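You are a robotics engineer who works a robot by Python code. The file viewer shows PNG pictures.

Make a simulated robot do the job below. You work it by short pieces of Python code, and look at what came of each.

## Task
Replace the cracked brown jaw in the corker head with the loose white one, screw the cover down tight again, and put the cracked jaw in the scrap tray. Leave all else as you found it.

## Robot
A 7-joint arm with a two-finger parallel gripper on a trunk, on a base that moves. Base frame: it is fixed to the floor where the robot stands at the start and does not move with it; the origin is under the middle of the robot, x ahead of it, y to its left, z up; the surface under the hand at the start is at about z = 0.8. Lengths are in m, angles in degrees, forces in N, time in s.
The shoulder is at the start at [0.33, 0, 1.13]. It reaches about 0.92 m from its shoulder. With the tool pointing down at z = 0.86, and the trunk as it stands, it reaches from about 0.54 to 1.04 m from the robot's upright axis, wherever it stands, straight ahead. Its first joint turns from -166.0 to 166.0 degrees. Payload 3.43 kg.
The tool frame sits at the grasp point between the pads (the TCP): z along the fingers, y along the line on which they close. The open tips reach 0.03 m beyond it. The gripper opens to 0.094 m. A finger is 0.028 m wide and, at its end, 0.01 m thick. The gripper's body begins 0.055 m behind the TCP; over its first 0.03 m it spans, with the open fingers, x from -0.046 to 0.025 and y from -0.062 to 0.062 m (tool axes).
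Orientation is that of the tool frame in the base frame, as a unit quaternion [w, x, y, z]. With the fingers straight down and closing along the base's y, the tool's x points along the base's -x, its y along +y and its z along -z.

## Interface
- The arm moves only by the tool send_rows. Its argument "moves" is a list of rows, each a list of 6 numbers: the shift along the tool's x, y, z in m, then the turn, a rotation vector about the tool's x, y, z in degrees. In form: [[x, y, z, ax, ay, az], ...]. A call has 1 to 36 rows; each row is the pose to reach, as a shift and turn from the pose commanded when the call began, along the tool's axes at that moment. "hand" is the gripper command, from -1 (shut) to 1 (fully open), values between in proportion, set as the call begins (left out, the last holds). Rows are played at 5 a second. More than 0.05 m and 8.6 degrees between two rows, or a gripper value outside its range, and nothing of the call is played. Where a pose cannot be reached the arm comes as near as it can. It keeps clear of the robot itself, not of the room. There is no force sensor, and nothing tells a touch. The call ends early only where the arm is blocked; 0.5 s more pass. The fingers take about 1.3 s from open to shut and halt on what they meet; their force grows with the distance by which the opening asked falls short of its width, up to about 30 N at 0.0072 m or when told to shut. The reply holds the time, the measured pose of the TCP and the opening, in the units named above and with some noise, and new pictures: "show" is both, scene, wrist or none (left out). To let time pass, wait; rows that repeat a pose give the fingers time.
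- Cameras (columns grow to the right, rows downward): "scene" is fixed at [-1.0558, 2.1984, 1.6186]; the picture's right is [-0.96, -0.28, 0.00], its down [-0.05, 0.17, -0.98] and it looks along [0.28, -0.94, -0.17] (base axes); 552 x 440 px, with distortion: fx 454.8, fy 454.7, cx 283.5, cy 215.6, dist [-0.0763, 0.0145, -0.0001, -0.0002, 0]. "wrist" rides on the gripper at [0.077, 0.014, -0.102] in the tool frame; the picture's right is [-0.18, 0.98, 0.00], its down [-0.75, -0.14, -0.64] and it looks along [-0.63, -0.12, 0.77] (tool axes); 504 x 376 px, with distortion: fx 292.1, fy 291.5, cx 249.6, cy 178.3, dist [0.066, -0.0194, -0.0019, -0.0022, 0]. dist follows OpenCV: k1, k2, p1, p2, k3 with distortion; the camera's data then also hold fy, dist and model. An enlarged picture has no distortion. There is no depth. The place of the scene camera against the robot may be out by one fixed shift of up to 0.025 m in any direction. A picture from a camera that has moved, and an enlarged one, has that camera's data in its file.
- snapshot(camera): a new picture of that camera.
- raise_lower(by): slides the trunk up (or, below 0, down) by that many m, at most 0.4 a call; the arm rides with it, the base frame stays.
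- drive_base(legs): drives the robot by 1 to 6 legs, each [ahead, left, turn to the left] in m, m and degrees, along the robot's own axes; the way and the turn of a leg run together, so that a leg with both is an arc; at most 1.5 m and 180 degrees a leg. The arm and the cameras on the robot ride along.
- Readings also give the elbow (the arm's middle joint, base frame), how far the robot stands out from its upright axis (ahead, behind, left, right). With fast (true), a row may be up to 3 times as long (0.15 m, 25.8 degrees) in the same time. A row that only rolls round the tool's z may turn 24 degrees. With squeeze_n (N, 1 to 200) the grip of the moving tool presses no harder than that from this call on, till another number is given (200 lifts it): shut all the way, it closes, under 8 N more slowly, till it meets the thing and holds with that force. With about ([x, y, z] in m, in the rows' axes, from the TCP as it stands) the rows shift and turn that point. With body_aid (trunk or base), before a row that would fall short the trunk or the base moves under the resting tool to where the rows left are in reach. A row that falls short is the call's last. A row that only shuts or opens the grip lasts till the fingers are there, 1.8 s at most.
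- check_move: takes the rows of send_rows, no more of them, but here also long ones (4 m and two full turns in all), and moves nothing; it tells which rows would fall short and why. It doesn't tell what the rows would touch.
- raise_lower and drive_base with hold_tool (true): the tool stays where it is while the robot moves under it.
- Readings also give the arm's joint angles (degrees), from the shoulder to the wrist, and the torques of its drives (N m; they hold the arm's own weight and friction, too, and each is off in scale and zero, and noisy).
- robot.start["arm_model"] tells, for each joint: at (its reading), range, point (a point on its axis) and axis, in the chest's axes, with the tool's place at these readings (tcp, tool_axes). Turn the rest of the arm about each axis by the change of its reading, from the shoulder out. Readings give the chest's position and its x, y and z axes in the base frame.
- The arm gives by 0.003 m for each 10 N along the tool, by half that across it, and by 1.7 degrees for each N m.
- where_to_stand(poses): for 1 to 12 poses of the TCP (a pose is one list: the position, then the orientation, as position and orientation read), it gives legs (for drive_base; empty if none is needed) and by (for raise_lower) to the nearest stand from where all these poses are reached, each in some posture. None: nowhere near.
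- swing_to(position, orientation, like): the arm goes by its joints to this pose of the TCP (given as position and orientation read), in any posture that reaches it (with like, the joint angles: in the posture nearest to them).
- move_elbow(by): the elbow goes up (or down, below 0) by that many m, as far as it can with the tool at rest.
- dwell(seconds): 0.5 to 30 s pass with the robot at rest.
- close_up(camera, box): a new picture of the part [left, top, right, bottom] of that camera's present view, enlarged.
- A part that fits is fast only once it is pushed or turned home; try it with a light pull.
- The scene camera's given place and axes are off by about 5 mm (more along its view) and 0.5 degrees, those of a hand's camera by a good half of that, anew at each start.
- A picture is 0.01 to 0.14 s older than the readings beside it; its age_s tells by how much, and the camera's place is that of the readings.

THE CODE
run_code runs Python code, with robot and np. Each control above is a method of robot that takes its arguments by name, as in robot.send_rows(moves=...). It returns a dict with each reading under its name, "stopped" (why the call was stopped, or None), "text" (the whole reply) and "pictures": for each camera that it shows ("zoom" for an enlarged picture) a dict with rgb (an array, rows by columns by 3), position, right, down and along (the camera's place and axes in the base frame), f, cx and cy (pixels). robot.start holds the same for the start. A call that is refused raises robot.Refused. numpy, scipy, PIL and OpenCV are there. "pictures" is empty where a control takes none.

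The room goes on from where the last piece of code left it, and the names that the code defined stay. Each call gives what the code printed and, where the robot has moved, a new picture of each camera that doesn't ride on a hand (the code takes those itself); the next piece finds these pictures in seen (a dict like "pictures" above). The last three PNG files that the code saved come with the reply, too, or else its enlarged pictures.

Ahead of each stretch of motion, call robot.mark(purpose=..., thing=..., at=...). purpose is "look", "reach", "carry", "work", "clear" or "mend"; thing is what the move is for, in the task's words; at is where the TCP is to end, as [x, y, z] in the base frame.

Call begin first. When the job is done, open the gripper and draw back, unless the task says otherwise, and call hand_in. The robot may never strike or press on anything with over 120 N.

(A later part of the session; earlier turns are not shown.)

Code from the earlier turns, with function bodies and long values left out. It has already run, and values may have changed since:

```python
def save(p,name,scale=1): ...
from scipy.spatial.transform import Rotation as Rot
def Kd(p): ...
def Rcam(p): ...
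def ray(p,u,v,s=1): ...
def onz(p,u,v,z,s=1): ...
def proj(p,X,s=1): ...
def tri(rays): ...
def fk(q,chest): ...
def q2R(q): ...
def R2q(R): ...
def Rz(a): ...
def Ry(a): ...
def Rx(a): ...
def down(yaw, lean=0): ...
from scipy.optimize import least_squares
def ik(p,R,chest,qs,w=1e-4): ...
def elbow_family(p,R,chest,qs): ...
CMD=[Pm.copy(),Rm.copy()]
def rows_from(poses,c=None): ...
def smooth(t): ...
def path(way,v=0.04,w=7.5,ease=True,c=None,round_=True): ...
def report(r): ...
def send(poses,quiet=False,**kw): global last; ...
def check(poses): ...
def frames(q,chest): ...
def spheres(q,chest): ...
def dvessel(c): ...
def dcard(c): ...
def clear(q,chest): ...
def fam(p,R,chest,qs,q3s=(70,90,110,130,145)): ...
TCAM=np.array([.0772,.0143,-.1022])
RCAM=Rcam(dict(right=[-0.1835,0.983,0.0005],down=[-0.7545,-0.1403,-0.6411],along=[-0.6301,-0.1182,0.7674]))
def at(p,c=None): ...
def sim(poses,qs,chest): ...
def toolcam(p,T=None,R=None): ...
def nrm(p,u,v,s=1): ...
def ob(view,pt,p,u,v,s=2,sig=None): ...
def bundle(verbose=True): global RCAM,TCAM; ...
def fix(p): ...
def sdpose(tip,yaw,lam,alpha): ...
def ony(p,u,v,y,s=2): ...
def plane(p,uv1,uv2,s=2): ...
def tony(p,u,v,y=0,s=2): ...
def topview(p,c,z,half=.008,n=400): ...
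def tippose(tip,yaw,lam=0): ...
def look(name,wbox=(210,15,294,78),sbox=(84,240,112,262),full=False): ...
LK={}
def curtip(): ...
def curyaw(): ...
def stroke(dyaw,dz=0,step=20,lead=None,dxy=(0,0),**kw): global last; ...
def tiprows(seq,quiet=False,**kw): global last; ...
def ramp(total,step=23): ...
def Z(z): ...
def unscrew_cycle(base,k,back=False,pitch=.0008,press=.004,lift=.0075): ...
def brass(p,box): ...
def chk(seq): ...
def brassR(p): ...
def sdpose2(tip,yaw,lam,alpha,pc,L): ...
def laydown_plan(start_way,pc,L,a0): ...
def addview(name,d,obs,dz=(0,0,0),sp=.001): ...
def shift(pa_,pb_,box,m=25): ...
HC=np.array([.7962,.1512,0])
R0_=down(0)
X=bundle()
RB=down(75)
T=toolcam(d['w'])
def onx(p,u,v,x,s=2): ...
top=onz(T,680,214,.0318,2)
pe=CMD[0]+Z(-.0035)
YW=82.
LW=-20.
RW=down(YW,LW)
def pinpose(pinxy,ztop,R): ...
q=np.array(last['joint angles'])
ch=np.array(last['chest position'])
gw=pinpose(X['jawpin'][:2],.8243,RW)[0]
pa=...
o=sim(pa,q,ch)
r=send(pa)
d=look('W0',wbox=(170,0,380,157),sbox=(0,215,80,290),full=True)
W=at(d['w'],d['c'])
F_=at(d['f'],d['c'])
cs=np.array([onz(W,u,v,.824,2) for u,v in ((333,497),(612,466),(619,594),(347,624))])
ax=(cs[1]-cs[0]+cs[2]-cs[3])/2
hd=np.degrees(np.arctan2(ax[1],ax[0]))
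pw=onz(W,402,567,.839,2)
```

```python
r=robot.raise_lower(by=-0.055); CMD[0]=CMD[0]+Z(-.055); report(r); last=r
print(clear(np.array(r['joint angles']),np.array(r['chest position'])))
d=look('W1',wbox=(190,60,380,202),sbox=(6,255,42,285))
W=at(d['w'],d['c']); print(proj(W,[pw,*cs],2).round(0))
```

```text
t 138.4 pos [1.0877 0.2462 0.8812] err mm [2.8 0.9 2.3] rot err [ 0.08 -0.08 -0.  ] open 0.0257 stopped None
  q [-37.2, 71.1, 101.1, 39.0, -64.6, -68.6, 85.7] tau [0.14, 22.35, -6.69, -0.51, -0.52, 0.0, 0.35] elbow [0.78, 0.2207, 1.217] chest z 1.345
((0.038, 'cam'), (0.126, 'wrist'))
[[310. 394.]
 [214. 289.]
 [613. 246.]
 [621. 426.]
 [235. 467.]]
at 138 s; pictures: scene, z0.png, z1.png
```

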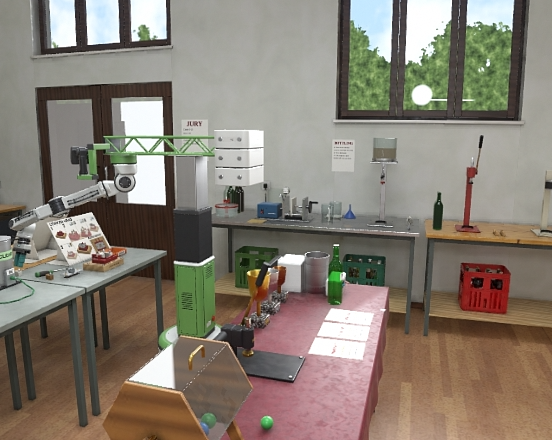

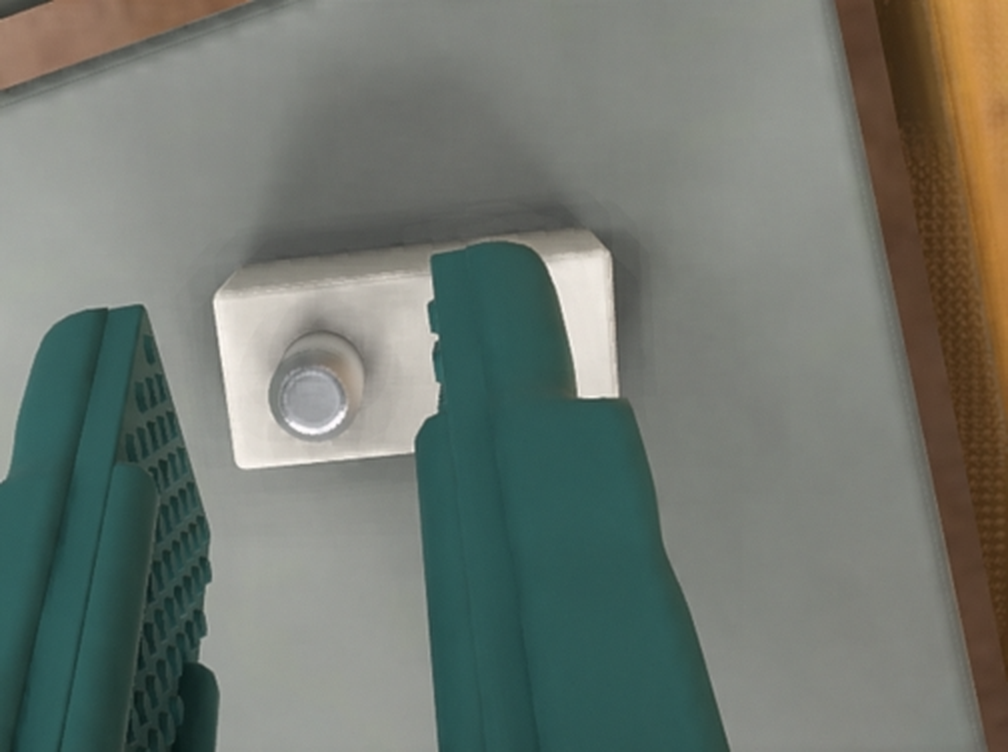

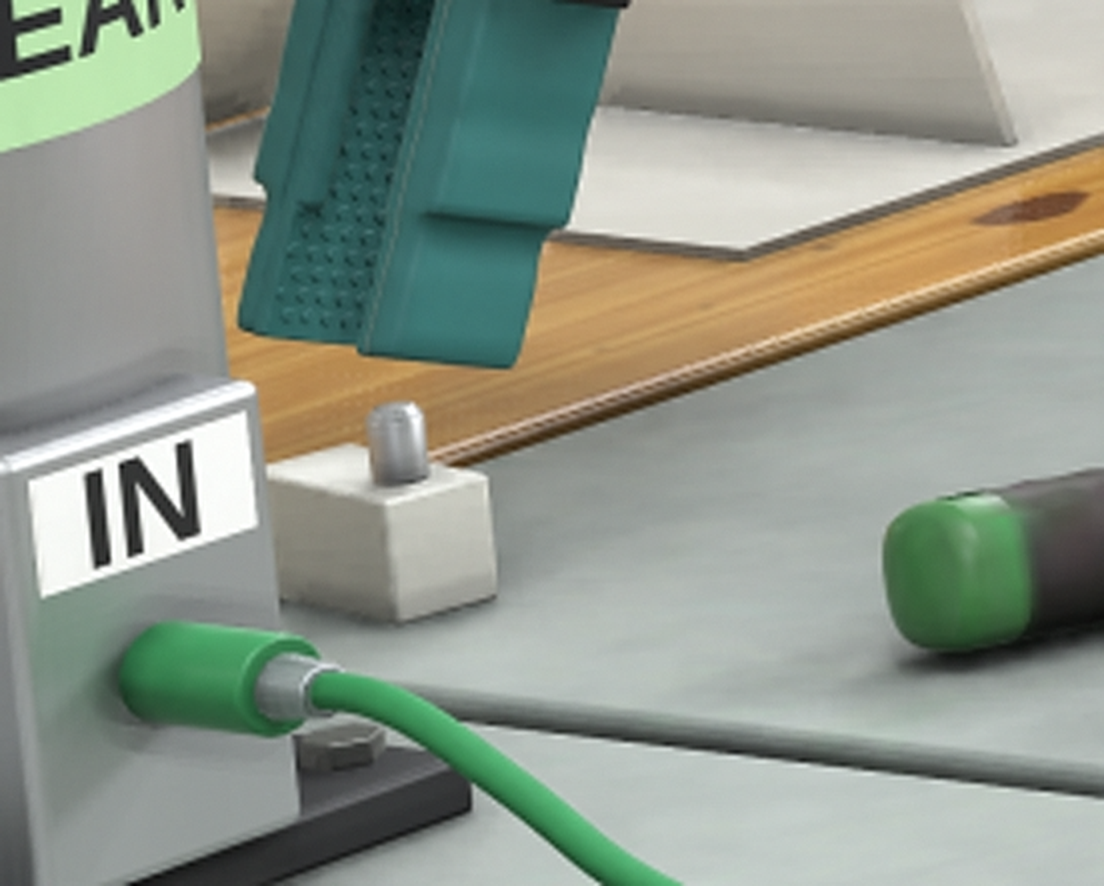

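```python
A=fix(d['s'])
pts=[CMD[0]+CMD[1]@[sx*.0135,-.0228,.0295] for sx in (-1,1)]+[CMD[0]+CMD[1]@[.0135,-.0128,.0295],CMD[0]+CMD[1]@[.0135,.0228,.0295],pw,cs[0],cs[3]]
print(proj(A,pts,2).round(0))
```

```text
[[520. 371.]
 [395. 359.]
 [361. 353.]
 [240. 330.]
 [397. 409.]
 [388. 503.]
 [491. 476.]]
at 138 s; pictures: none, as the robot has not moved
```

```python
YW=78.9; RW=down(YW,LW)
gw=pinpose(pw[:2]+[0,-.0003],.824,RW)[0]; print(gw,gw+RW@[-.014,0,.03])
r=send(path([(gw+Z(.009),RW),(gw,RW)],v=.008))
d=look('W2',wbox=(190,90,380,232),sbox=(6,255,42,285))
r=send([(gw,RW)],hand=-1)
d=look('W3',wbox=(190,90,380,232),sbox=(6,255,42,285))
save(LK['W2']['w'],'z2.png',2)
```

```text
[1.0835 0.2486 0.8586] [1.083  0.2458 0.8256]
t 139.3 pos [1.0826 0.2495 0.8588] err mm [-0.9  0.9  0.2] rot err [0.05 0.05 0.07] open 0.0257 stopped None
  q [-36.9, 69.2, 100.9, 36.8, -63.6, -65.7, 89.3] tau [-0.2, 21.87, -6.35, -0.33, -0.51, 0.04, 0.32] elbow [0.7773, 0.2181, 1.2048] chest z 1.3449
t 140.3 pos [1.0843 0.2495 0.8585] err mm [ 0.8  0.9 -0.1] rot err [0.05 0.05 0.07] open 0.0086 stopped None
  q [-36.9, 69.2, 100.9, 36.8, -63.7, -65.7, 89.4] tau [-0.11, 22.6, -6.13, -0.1, -0.58, 0.02, 0.32] elbow [0.7773, 0.2181, 1.2048] chest z 1.3449
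at 140 s; pictures: scene, z0.png, z1.png, z2.png
```

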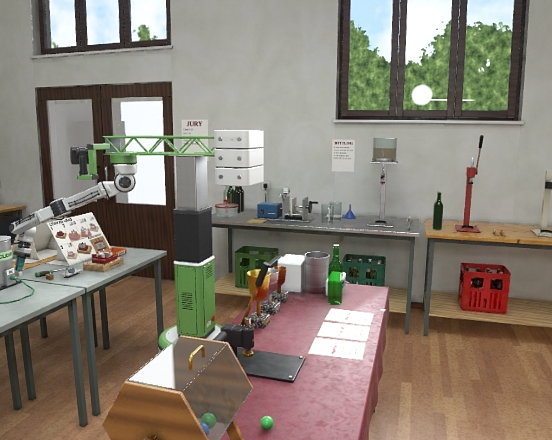

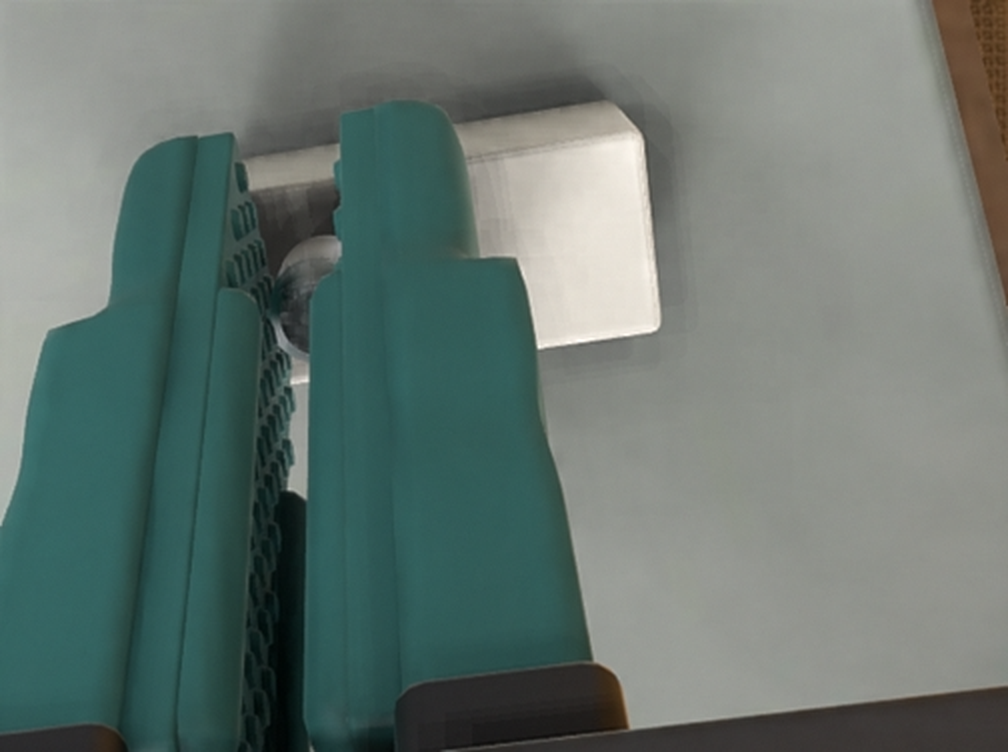

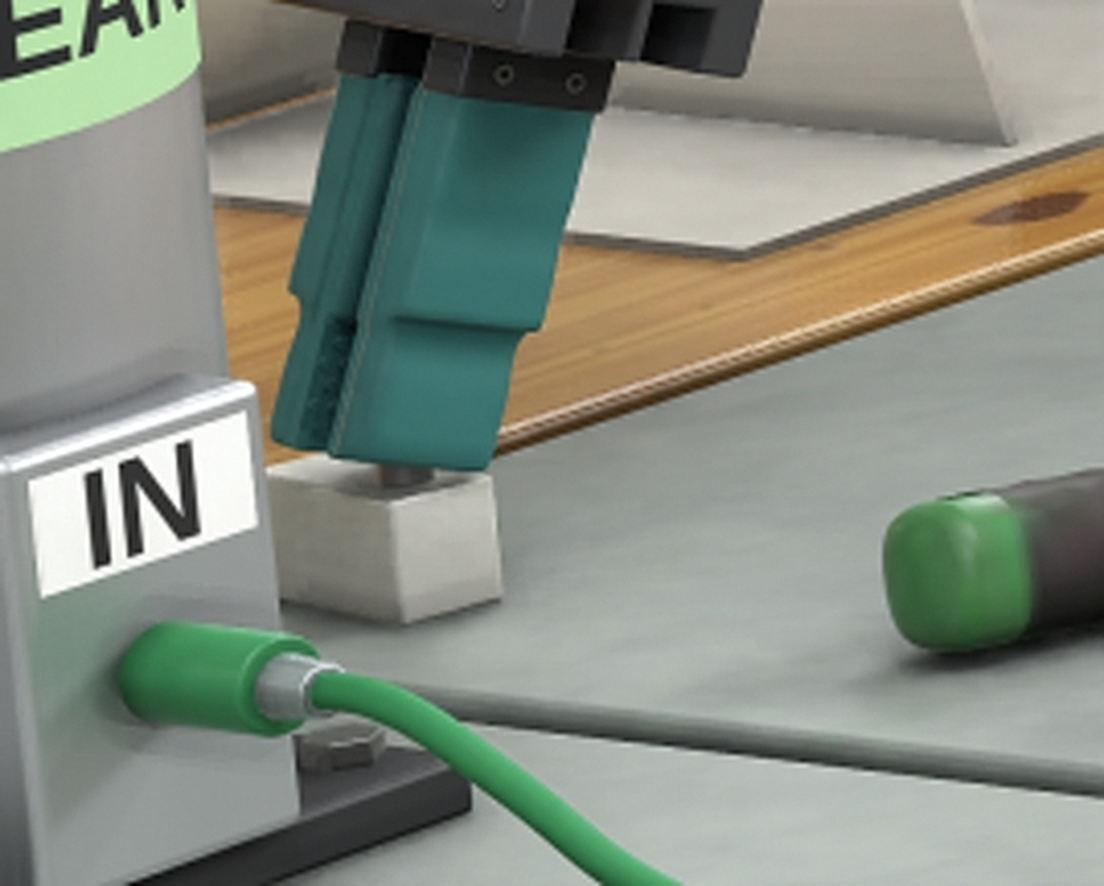

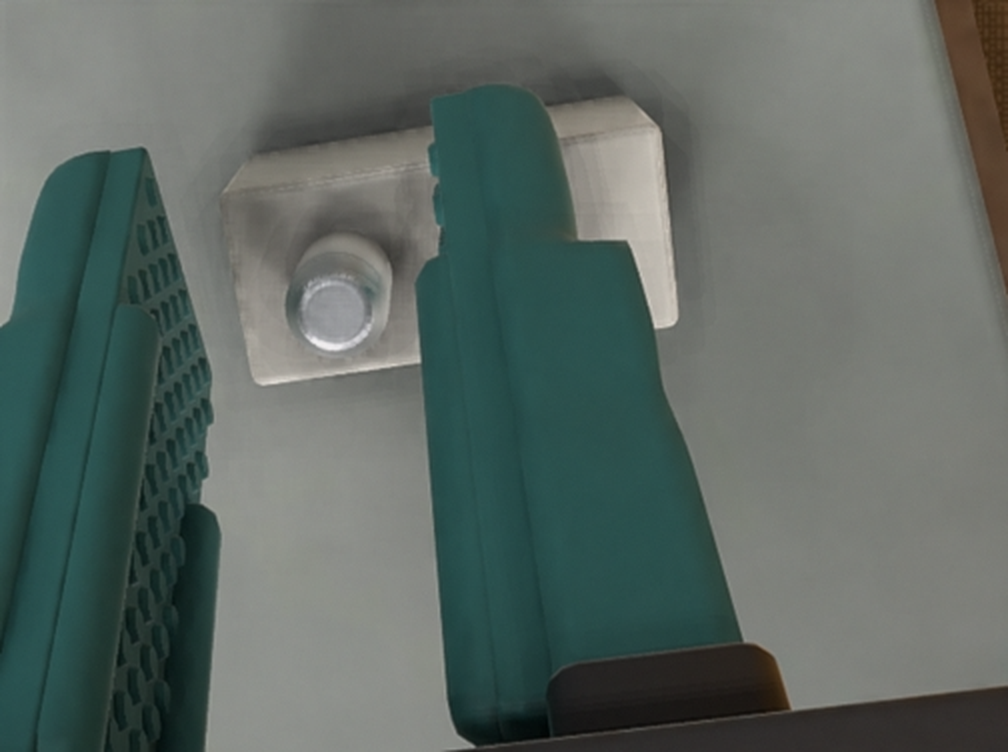

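```python
W=at(d['w'],d['c'])
c1=onz(W,643,135,.824,2); c2=onz(W,662,330,.824,2); e1=onz(W,250,191,.824,2); e2=onz(W,292,384,.824,2); e3=onz(W,539,349,.824,2)
print(c1,c2,e1,e2,e3,np.linalg.norm(c1-c2))
ax=(c1-e1)/np.linalg.norm(c1-e1)+(c2-e2)/np.linalg.norm(c2-e2); ax/=np.linalg.norm(ax); hd=np.degrees(np.arctan2(ax[1],ax[0])); print('heading',hd)
# jaw frame: origin = centre of far top edge, y axis toward pin end, z up (identity when seated)
Rj=Rz(hd+90); oj=(c1+c2)/2
JT=[CMD[1].T@(oj-CMD[0]),CMD[1].T@Rj]
def jawpose(o,R=np.eye(3)):
    Rt=R@JT[1].T; return (np.array(o,float)-Rt@JT[0],Rt)
SEAT=np.array([.7036,-.0702,.8862])
hov=jawpose(SEAT+Z(.024+.005)); print(hov)
robot.mark(purpose='carry',thing='white jaw',at=[float(x) for x in jawpose(SEAT)[0]])
r=robot.raise_lower(by=0.055); CMD[0]=CMD[0]+Z(.055); report(r); last=r
pa=path([(np.array([1.03,.205,.945]),down(72,-20)),(np.array([.87,.10,.985]),down(38,-20)),(hov[0]+[.02,.015,.04],down(5,-20)),(hov[0]+Z(.02),hov[1]),hov],v=.04)
print(np.array([p+R@JT[0]-Z(.024) for p,R in pa]))
o=sim(pa,np.array(r['joint angles']),np.array(r['chest position'])); check(pa)
```

```text
[1.119  0.2567 0.824 ] [1.115 0.237 0.824] [1.0803 0.2651 0.824 ] [1.0769 0.2445 0.824 ] [1.1025 0.2393 0.824 ] 0.020099507035055742
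heading -11.769358940475717
(array([ 0.6985, -0.0371,  0.9498]), array([[ 0.9396,  0.0117,  0.342 ],
       [ 0.011 , -0.9999,  0.004 ],
       [ 0.342 ,  0.    , -0.9397]]))
t 141.6 pos [1.0855 0.2485 0.9139] err mm [ 2.  -0.1  0.3] rot err [0.05 0.05 0.07] open 0.0086 stopped None
  q [-36.8, 69.2, 100.7, 36.8, -63.5, -65.9, 89.4] tau [-0.36, 22.61, -5.71, 0.34, -0.46, -0.1, 0.26] elbow [0.7784, 0.2162, 1.2583] chest z 1.3977
[[ 1.1043  0.235   0.8637]
 [ 1.0796  0.213   0.8788]
 [ 1.0483  0.187   0.8918]
 [ 1.0142  0.1611  0.9031]
 [ 0.9782  0.1359  0.9131]
 [ 0.9415  0.1106  0.9209]
 [ 0.9049  0.0847  0.9257]
 [ 0.8689  0.0574  0.9276]
 [ 0.8322  0.0281  0.9291]
 [ 0.7958 -0.0014  0.9302]
 [ 0.7604 -0.0293  0.9309]
 [ 0.7272 -0.0539  0.9312]
 [ 0.7036 -0.0702  0.91  ]
 [ 0.7036 -0.0702  0.8912]]
min vessel (0.044, 'cam') min card (0.097, 'body') err 0.001 end q [-43.  71. 133. 137. -26. -85.  71.]
every row is in reach
at 142 s; pictures: scene
```

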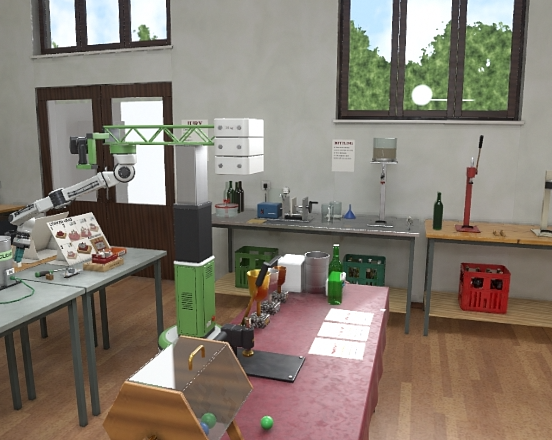

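```python
r=send(pa)
d=look('W4',wbox=(170,50,380,207),sbox=(88,242,116,264),full=True)
```

```text
t 145.1 pos [ 0.6985 -0.0373  0.9509] err mm [-0.  -0.2  1.1] rot err [ 0.24  0.19 -0.05] open 0.0085 stopped None
  q [-41.9, 71.2, 132.9, 137.1, -26.1, -85.2, 69.1] tau [0.05, 11.07, -5.35, 5.02, -0.53, -0.17, 0.31] elbow [0.7544, 0.2498, 1.2572] chest z 1.3995
at 145 s; pictures: scene, z2.png, z0.png, z1.png
```

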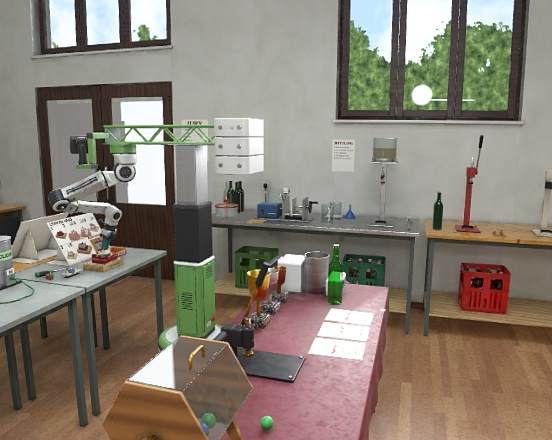

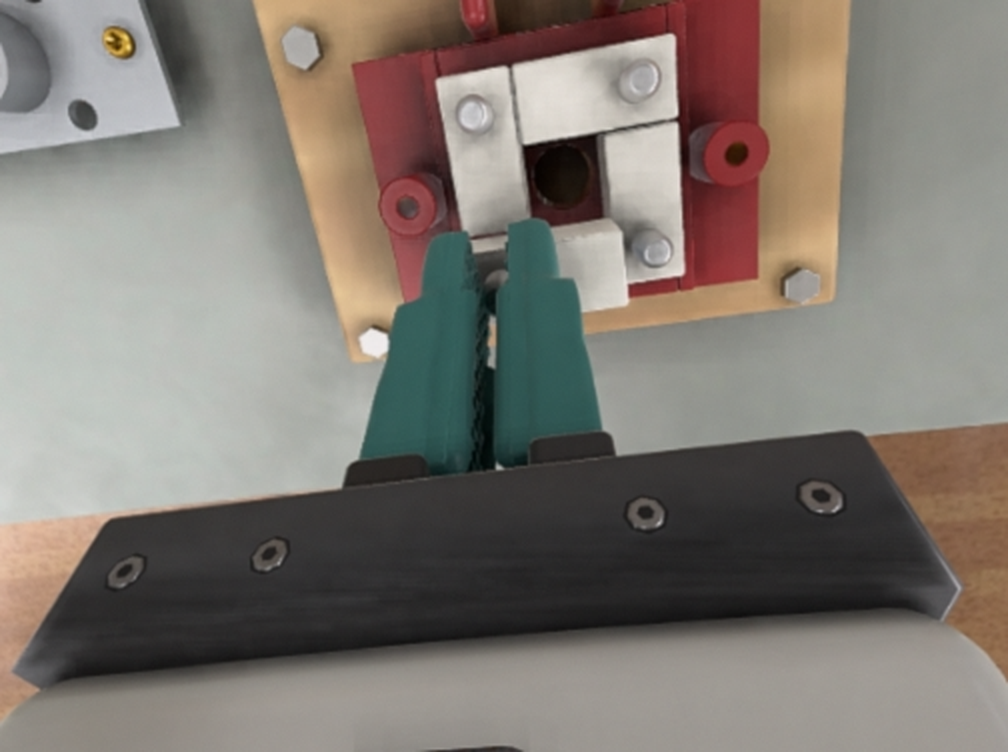

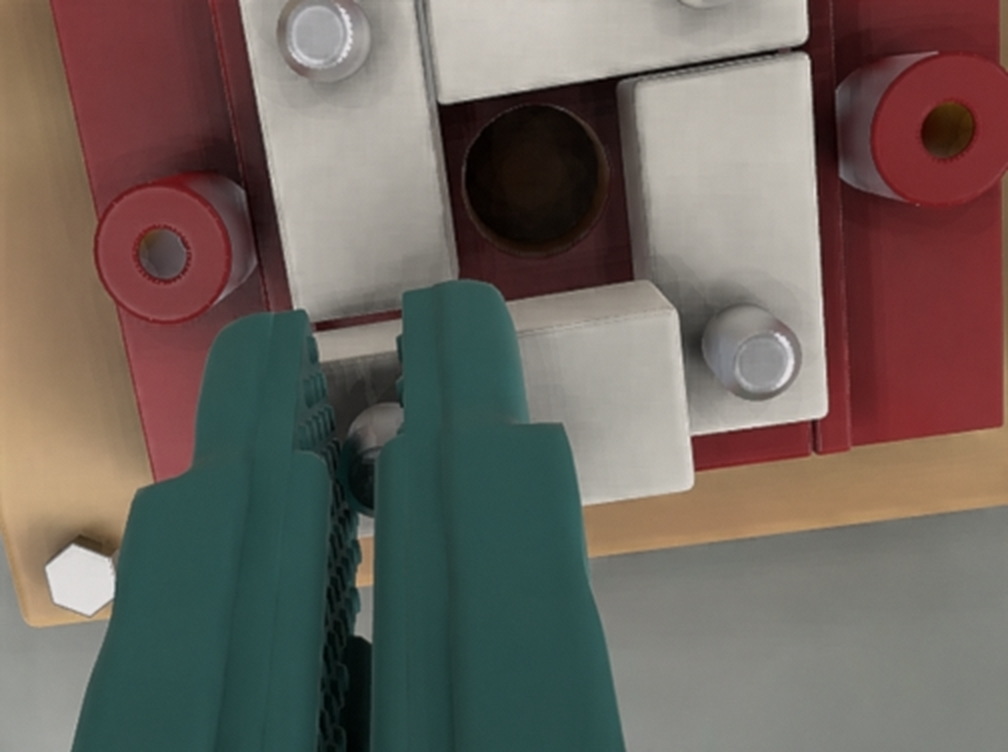

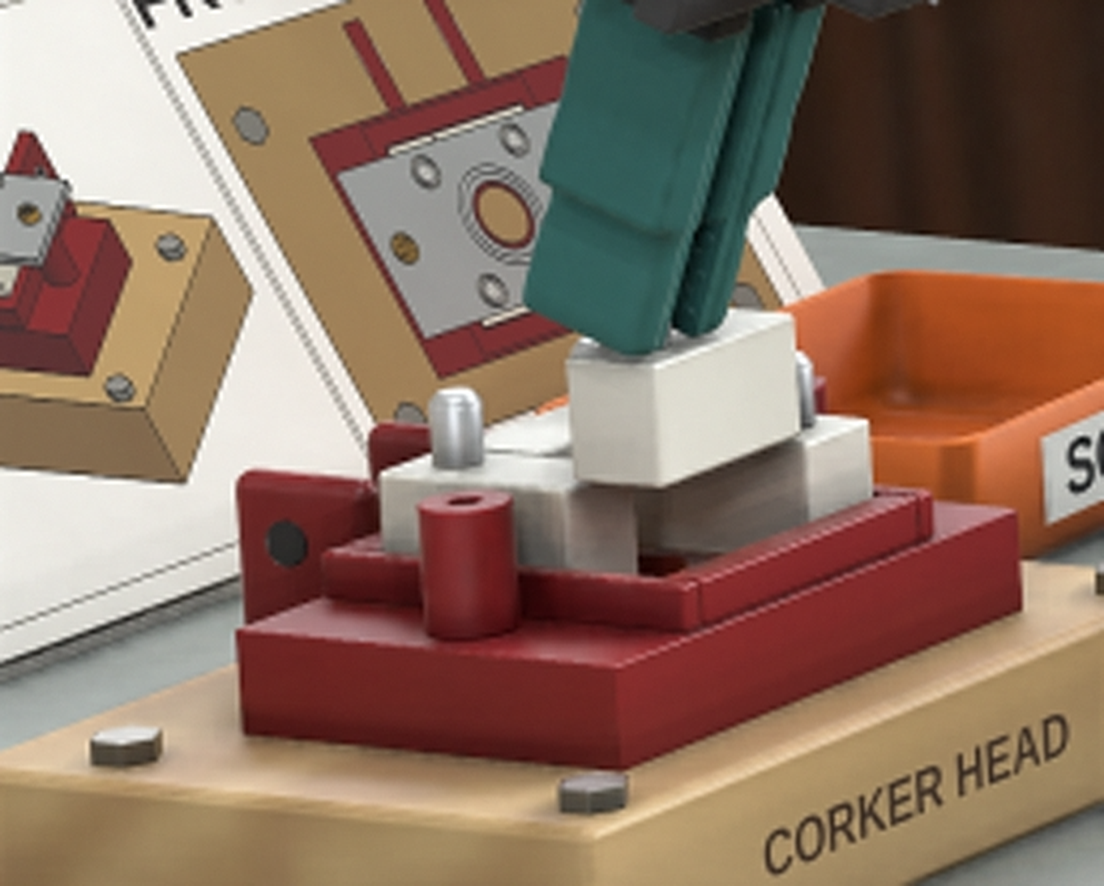

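```python
def locate(d,obs,sp=.0015,sr=.3):
    c=d['c']; L=[(X[k],nrm(d[w],u,v,2),max(1.5/(2*d[w]['f']),.0006)) for k,(w,u,v) in obs.items()]
    def f(x):
        p=c[0]+x[:3]; R=Rot.from_rotvec(x[3:]).as_matrix()@c[1]; out=[]
        for P_,xy,s in L:
            cc=RCAM.T@(R.T@(P_-p)-TCAM); out.append((cc[:2]/cc[2]-xy)/s)
        return np.r_[np.concatenate(out),x[:3]/sp,x[3:]/np.radians(sr)]
    s=least_squares(f,np.zeros(6),loss='soft_l1',x_scale=.001)
    print('pose err mm',(s.x[:3]*1000).round(2),np.degrees(s.x[3:]).round(2),'res',s.fun[:-6].round(1))
    return [c[0]+s.x[:3],Rot.from_rotvec(s.x[3:]).as_matrix()@c[1]]
cb=locate(d,dict(postL=('w',163,253),postR=('w',948,130),pinBL=('w',319,37),pinFR=('w',762,364),frOR=('w',829,418),pinBR=('f',640,81),boltFR=('f',801,286),boltBL=('f',300,48),boltFL=('f',373,343)))
W=at(d['w'],cb); A=fix(d['s'])
print('model far-top centre',cb[0]+cb[1]@JT[0])
print('tri outer-right top',tri([ray(W,695,488,2),ray(A,794,315,2)]))
zt_=(cb[0]+cb[1]@JT[0])[2]
print('top',onz(W,678,311,zt_,2),onz(W,695,488,zt_,2),onz(W,321,361,zt_,2),onz(W,584,505,zt_,2))
print('bottom',onz(W,650,280,zt_-.024,2),onz(W,316,333,zt_-.024,2))
print('BL end',onz(W,318,323,.8862,2),onz(W,402,311,.8862,2),'FR side',onz(W,636,88,.8862,2),onz(W,648,275,.8862,2))
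print(proj(A,[X['bOL'],X['bIL'],X['bOL']+Z(.005),X['bOL']+Z(.029),X['frOR'],X['postL']],2).round(0))
```

```text
pose err mm [ 0.08 -1.14 -1.59] [0.1  0.22 0.59] res [-0.4  0.7 -0.8 -1.4  0.4 -0.   1.2 -0.5 -1.4  1.1  2.1 -0.2  0.2  0.7 -0.   0.9  0.6 -1.1]
model far-top centre [ 0.7039 -0.0712  0.9135]
tri outer-right top (array([ 0.6938, -0.0714,  0.913 ]), [5e-05, 5e-05])
top [ 0.714  -0.0711  0.9135] [ 0.694  -0.0714  0.9135] [ 0.7141 -0.0316  0.9135] [ 0.6936 -0.0588  0.9135]
bottom [ 0.7144 -0.0707  0.8895] [ 0.7138 -0.0282  0.8895]
BL end [ 0.7146 -0.0283  0.8862] [ 0.7146 -0.0393  0.8862] FR side [ 0.737  -0.0713  0.8862] [ 0.7146 -0.0708  0.8862]
[[659. 495.]
 [571. 492.]
 [657. 471.]
 [650. 355.]
 [870. 418.]
 [467. 499.]]
at 145 s; pictures: none, as the robot has not moved
```

```python
Rw=CMD[1].copy(); p1=CMD[0]+[-.0005,.0014,0]
r=send([(p1,Rw),(p1+Z(-.003),Rw),(p1+Z(-.008),Rw),(p1+[.0001,-.0002,-.0125],Rw),(p1+[.0002,-.0003,-.0145],Rw)])
d=look('W5',wbox=(170,50,380,207),sbox=(88,242,116,264),full=True)
```

```text
t 146.3 pos [ 0.6999 -0.0359  0.9357] err mm [1.7 0.1 0.4] rot err [ 0.28 -0.03 -0.27] open 0.0085 stopped None
  q [-42.0, 70.6, 134.6, 135.4, -24.5, -83.6, 69.1] tau [-0.52, 10.37, -5.58, 4.54, -0.52, -0.17, 0.28] elbow [0.7521, 0.2488, 1.2507] chest z 1.3995
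at 146 s; pictures: scene, z2.png, z0.png, z1.png
```

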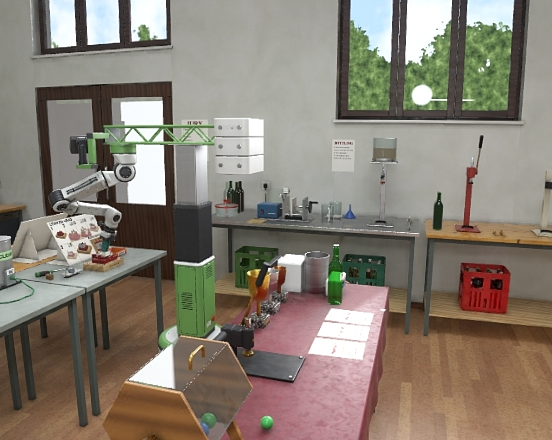

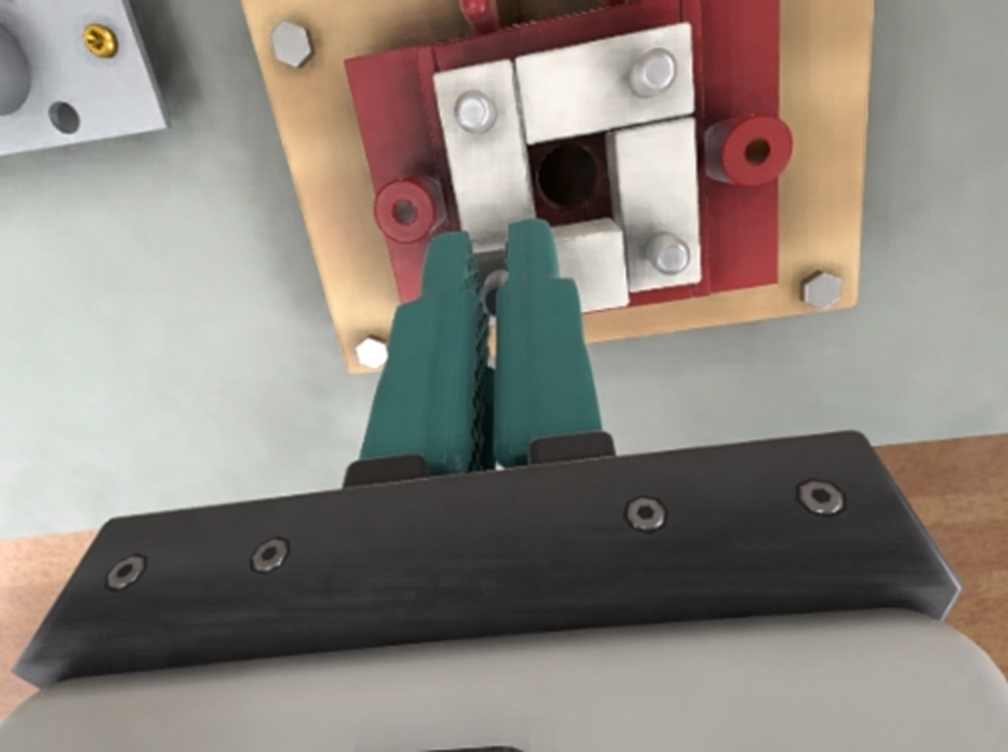

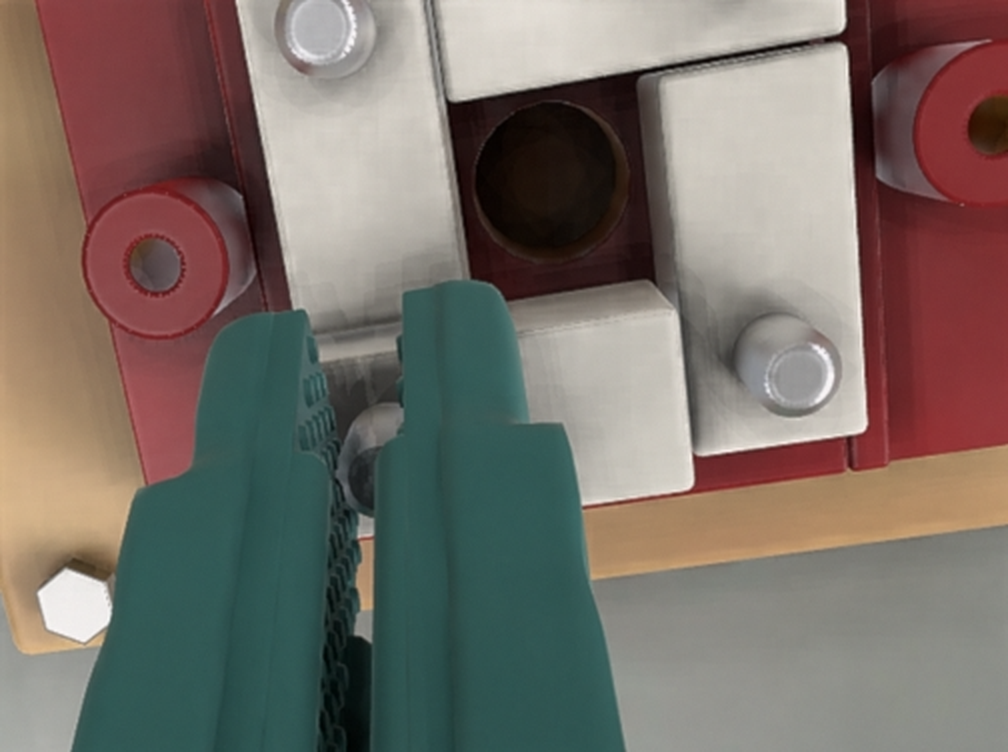

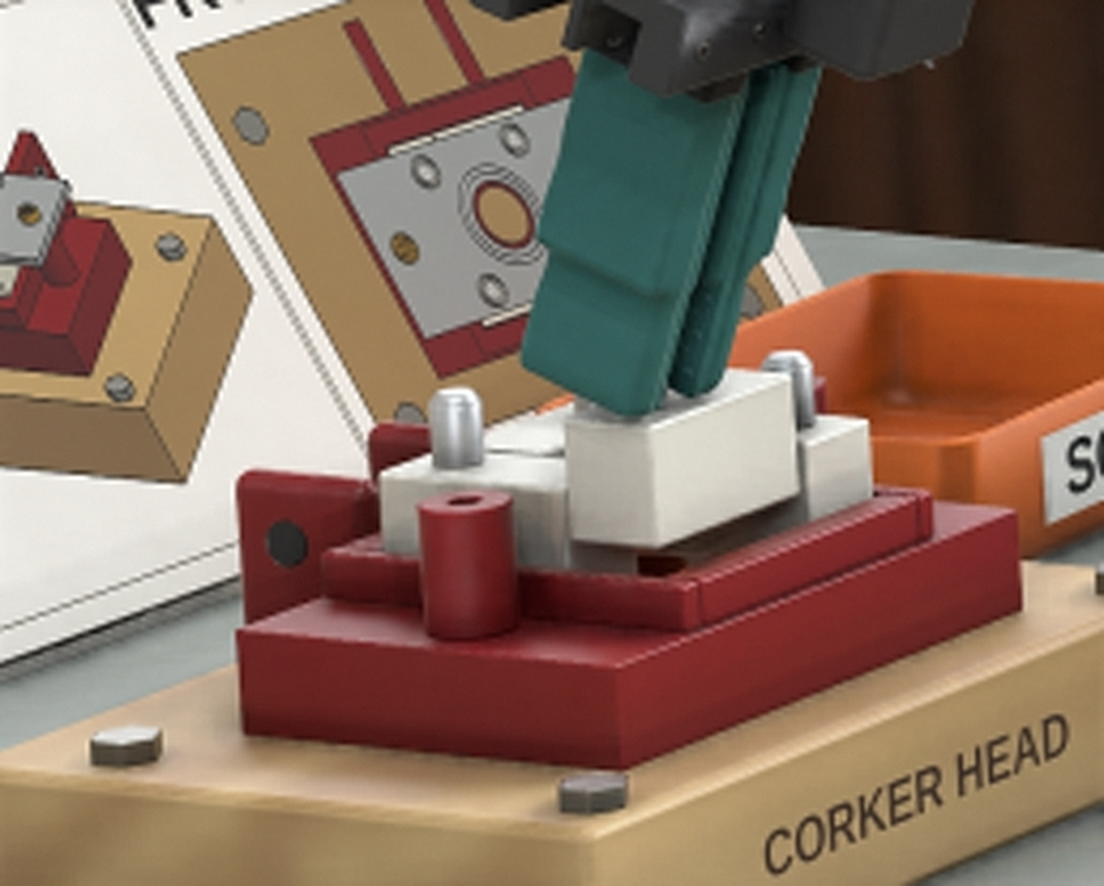

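```python
cb=locate(d,dict(postL=('w',156,264),postR=('f',757,150),pinBL=('w',319,30),pinFR=('w',801,377),frOR=('w',868,433),pinBR=('f',658,69),boltFR=('f',822,289),boltBL=('f',292,44),boltFL=('f',371,353)))
W=at(d['w'],cb); A=fix(d['s'])
o_=cb[0]+cb[1]@JT[0]; print('model far-top centre',o_)
print('tri outer-right top',tri([ray(W,695,488,2),ray(A,793,376,2)]))
zt_=o_[2]
print('top',onz(W,678,311,zt_,2),onz(W,695,488,zt_,2),onz(W,321,361,zt_,2),onz(W,584,505,zt_,2))
print('bottom',onz(W,650,280,zt_-.024,2))
print('BL end',onz(W,318,334,.8862,2),onz(W,402,322,.8862,2),'FR side',onz(W,660,78,.8862,2),onz(W,694,452,.8862,2))
print('rim inner front',onz(W,844,438,.871,2),'rim inner right',onz(W,858,200,.871,2),'rim inner left',onz(W,278,300,.871,2))
```

```text
pose err mm [ 0.24 -0.3   0.71] [ 0.17  0.18 -0.03] res [-0.8  0.3  0.2 -0.4  0.9 -0.4  0.5 -1.1 -0.8  0.4 -0.3  1.9  0.5  1.2 -1.4  1.1  0.5 -0.8]
model far-top centre [ 0.7034 -0.0693  0.9013]
tri outer-right top (array([ 0.6934, -0.0694,  0.9007]), [6e-05, 6e-05])
top [ 0.7135 -0.0693  0.9013] [ 0.6935 -0.0694  0.9013] [ 0.714  -0.0298  0.9013] [ 0.6933 -0.0568  0.9013]
bottom [ 0.714  -0.0689  0.8773]
BL end [ 0.7149 -0.0279  0.8862] [ 0.7148 -0.0382  0.8862] FR side [ 0.7373 -0.0713  0.8862] [ 0.6937 -0.0713  0.8862]
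rim inner front [ 0.6888 -0.0926  0.871 ] rim inner right [ 0.719  -0.0959  0.871 ] rim inner left [ 0.718  -0.0213  0.871 ]
at 146 s; pictures: none, as the robot has not moved
```

```python
p2=CMD[0]+[0,-.0007,0]
robot.mark(purpose='work',thing='white jaw',at=[float(x) for x in p2+Z(-.015)])
r=send([(p2+Z(-.002),Rw),(p2+Z(-.005),Rw),(p2+Z(-.008),Rw),(p2+Z(-.0115),Rw),(p2+Z(-.015),Rw),(p2+Z(-.0172),Rw)])
d=look('W6',wbox=(170,50,380,207),sbox=(88,242,116,264))
```

```text
t 147.7 pos [ 0.6987 -0.0369  0.9218] err mm [ 0.5 -0.2  3.7] rot err [ 0.17 -0.15 -0.29] open 0.0086 stopped None
  q [-41.7, 69.5, 136.0, 133.2, -22.9, -82.3, 68.9] tau [0.38, 8.53, -3.1, 2.82, -0.46, 0.57, 0.26] elbow [0.7508, 0.2426, 1.2435] chest z 1.3998
at 148 s; pictures: scene, z0.png, z1.png
```

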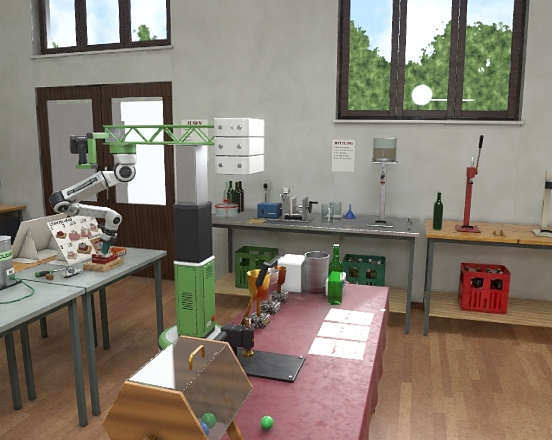

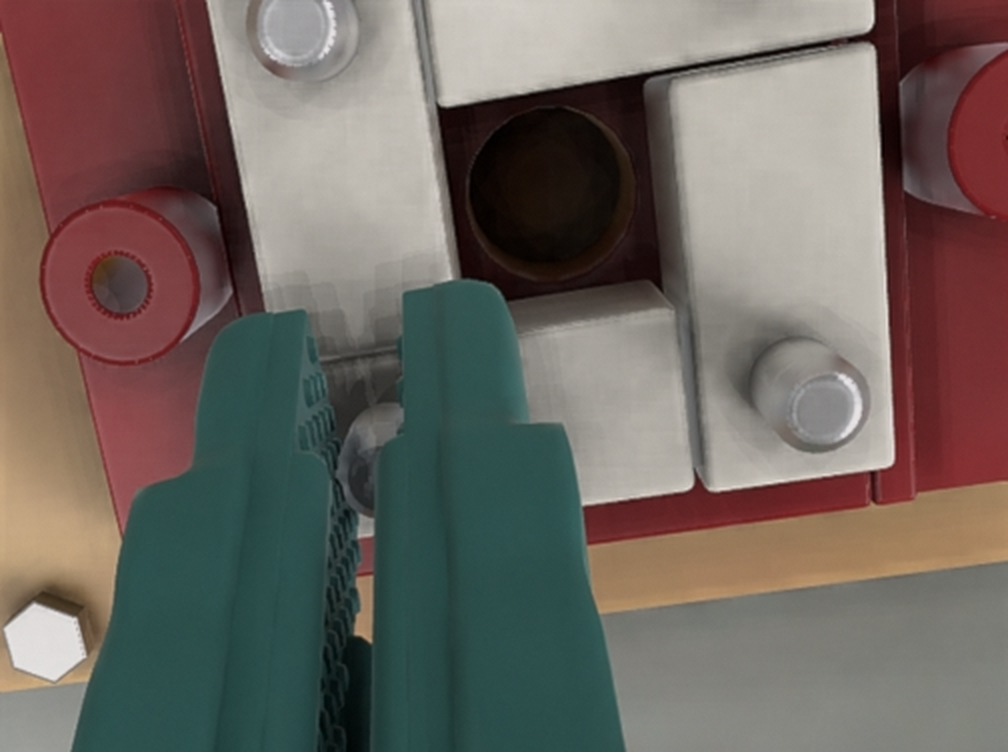

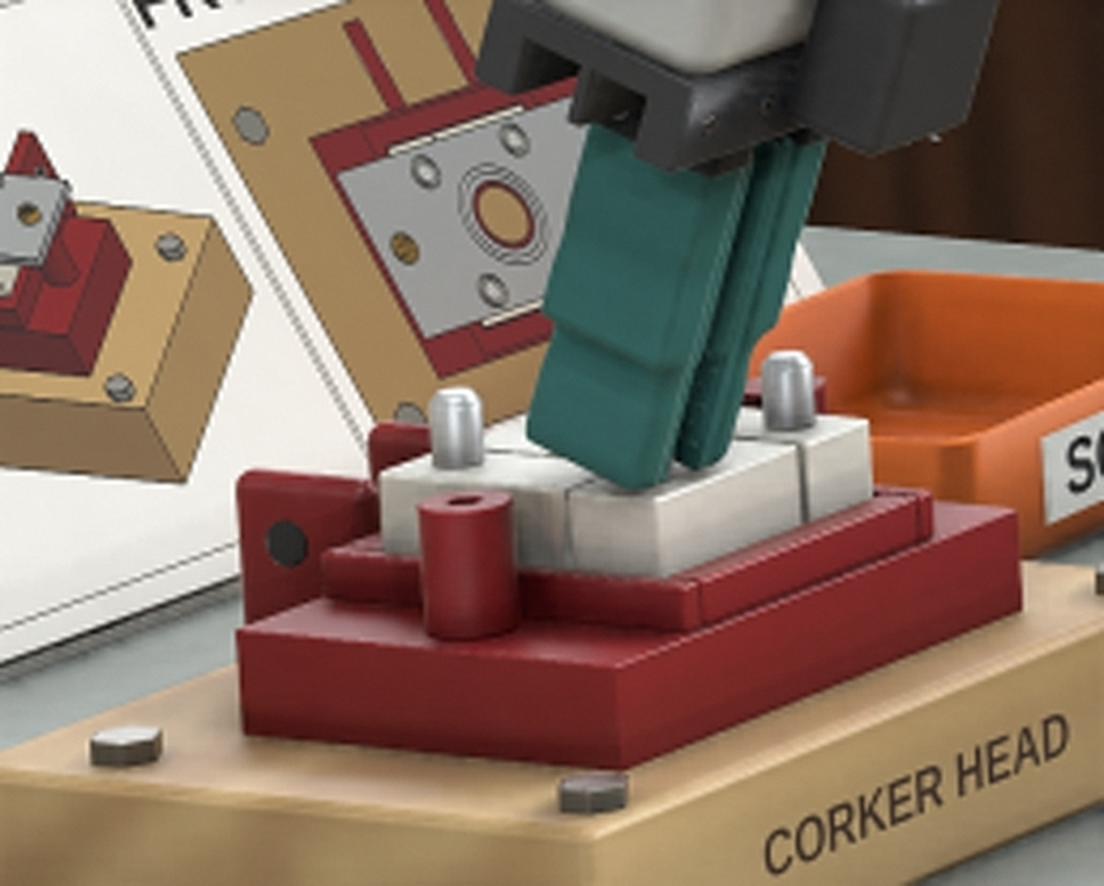

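```python
p3=CMD[0]+Z(.0028)
robot.mark(purpose='clear',thing='white jaw',at=[float(x) for x in p3+Z(.03)])
r=send([(p3,Rw),(p3,Rw),(p3,Rw)],hand=-0.55)
robot.mark(purpose='reach',thing='cover',at=[.7962,.1512,.8538])
pa=path([(p3+Z(.028),Rw),(np.array([.735,.04,.955]),down(0,-12)),(np.array([.788,.135,.915]),down(0,-2)),(HC+Z(.884),R0_)],v=.04)
print(np.array([p for p,R in pa]))
r=send(pa,hand=0.03)
d=look('D0',wbox=(130,0,380,188),sbox=(88,244,116,266),full=True)
```

```text
t 148.6 pos [ 0.6985 -0.0356  0.9222] err mm [0.3 1.1 1.3] rot err [ 0.05 -0.17 -0.31] open 0.0218 stopped None
  q [-41.8, 69.6, 136.2, 133.4, -22.7, -82.2, 68.8] tau [-0.52, 10.93, -5.51, 5.03, -0.65, -0.2, 0.31] elbow [0.7493, 0.2476, 1.2452] chest z 1.3994
[[ 0.6982 -0.0367  0.9406]
 [ 0.7009 -0.0309  0.9513]
 [ 0.7172  0.0037  0.9542]
 [ 0.7358  0.0416  0.955 ]
 [ 0.7529  0.0729  0.9497]
 [ 0.7705  0.1036  0.9371]
 [ 0.785   0.1294  0.92  ]
 [ 0.7931  0.145   0.8994]
 [ 0.7962  0.1512  0.884 ]]
t 152.0 pos [0.796  0.1508 0.886 ] err mm [-0.2 -0.4  2. ] rot err [0. 0. 0.] open 0.0487 stopped None
  q [-78.1, 66.3, 121.4, 102.3, -57.7, -67.7, 142.4] tau [-0.73, 13.29, -8.37, 3.04, -0.97, -0.07, 0.25] elbow [0.5831, 0.36, 1.2321] chest z 1.4003
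at 152 s; pictures: scene, z2.png, z0.png, z1.png
```

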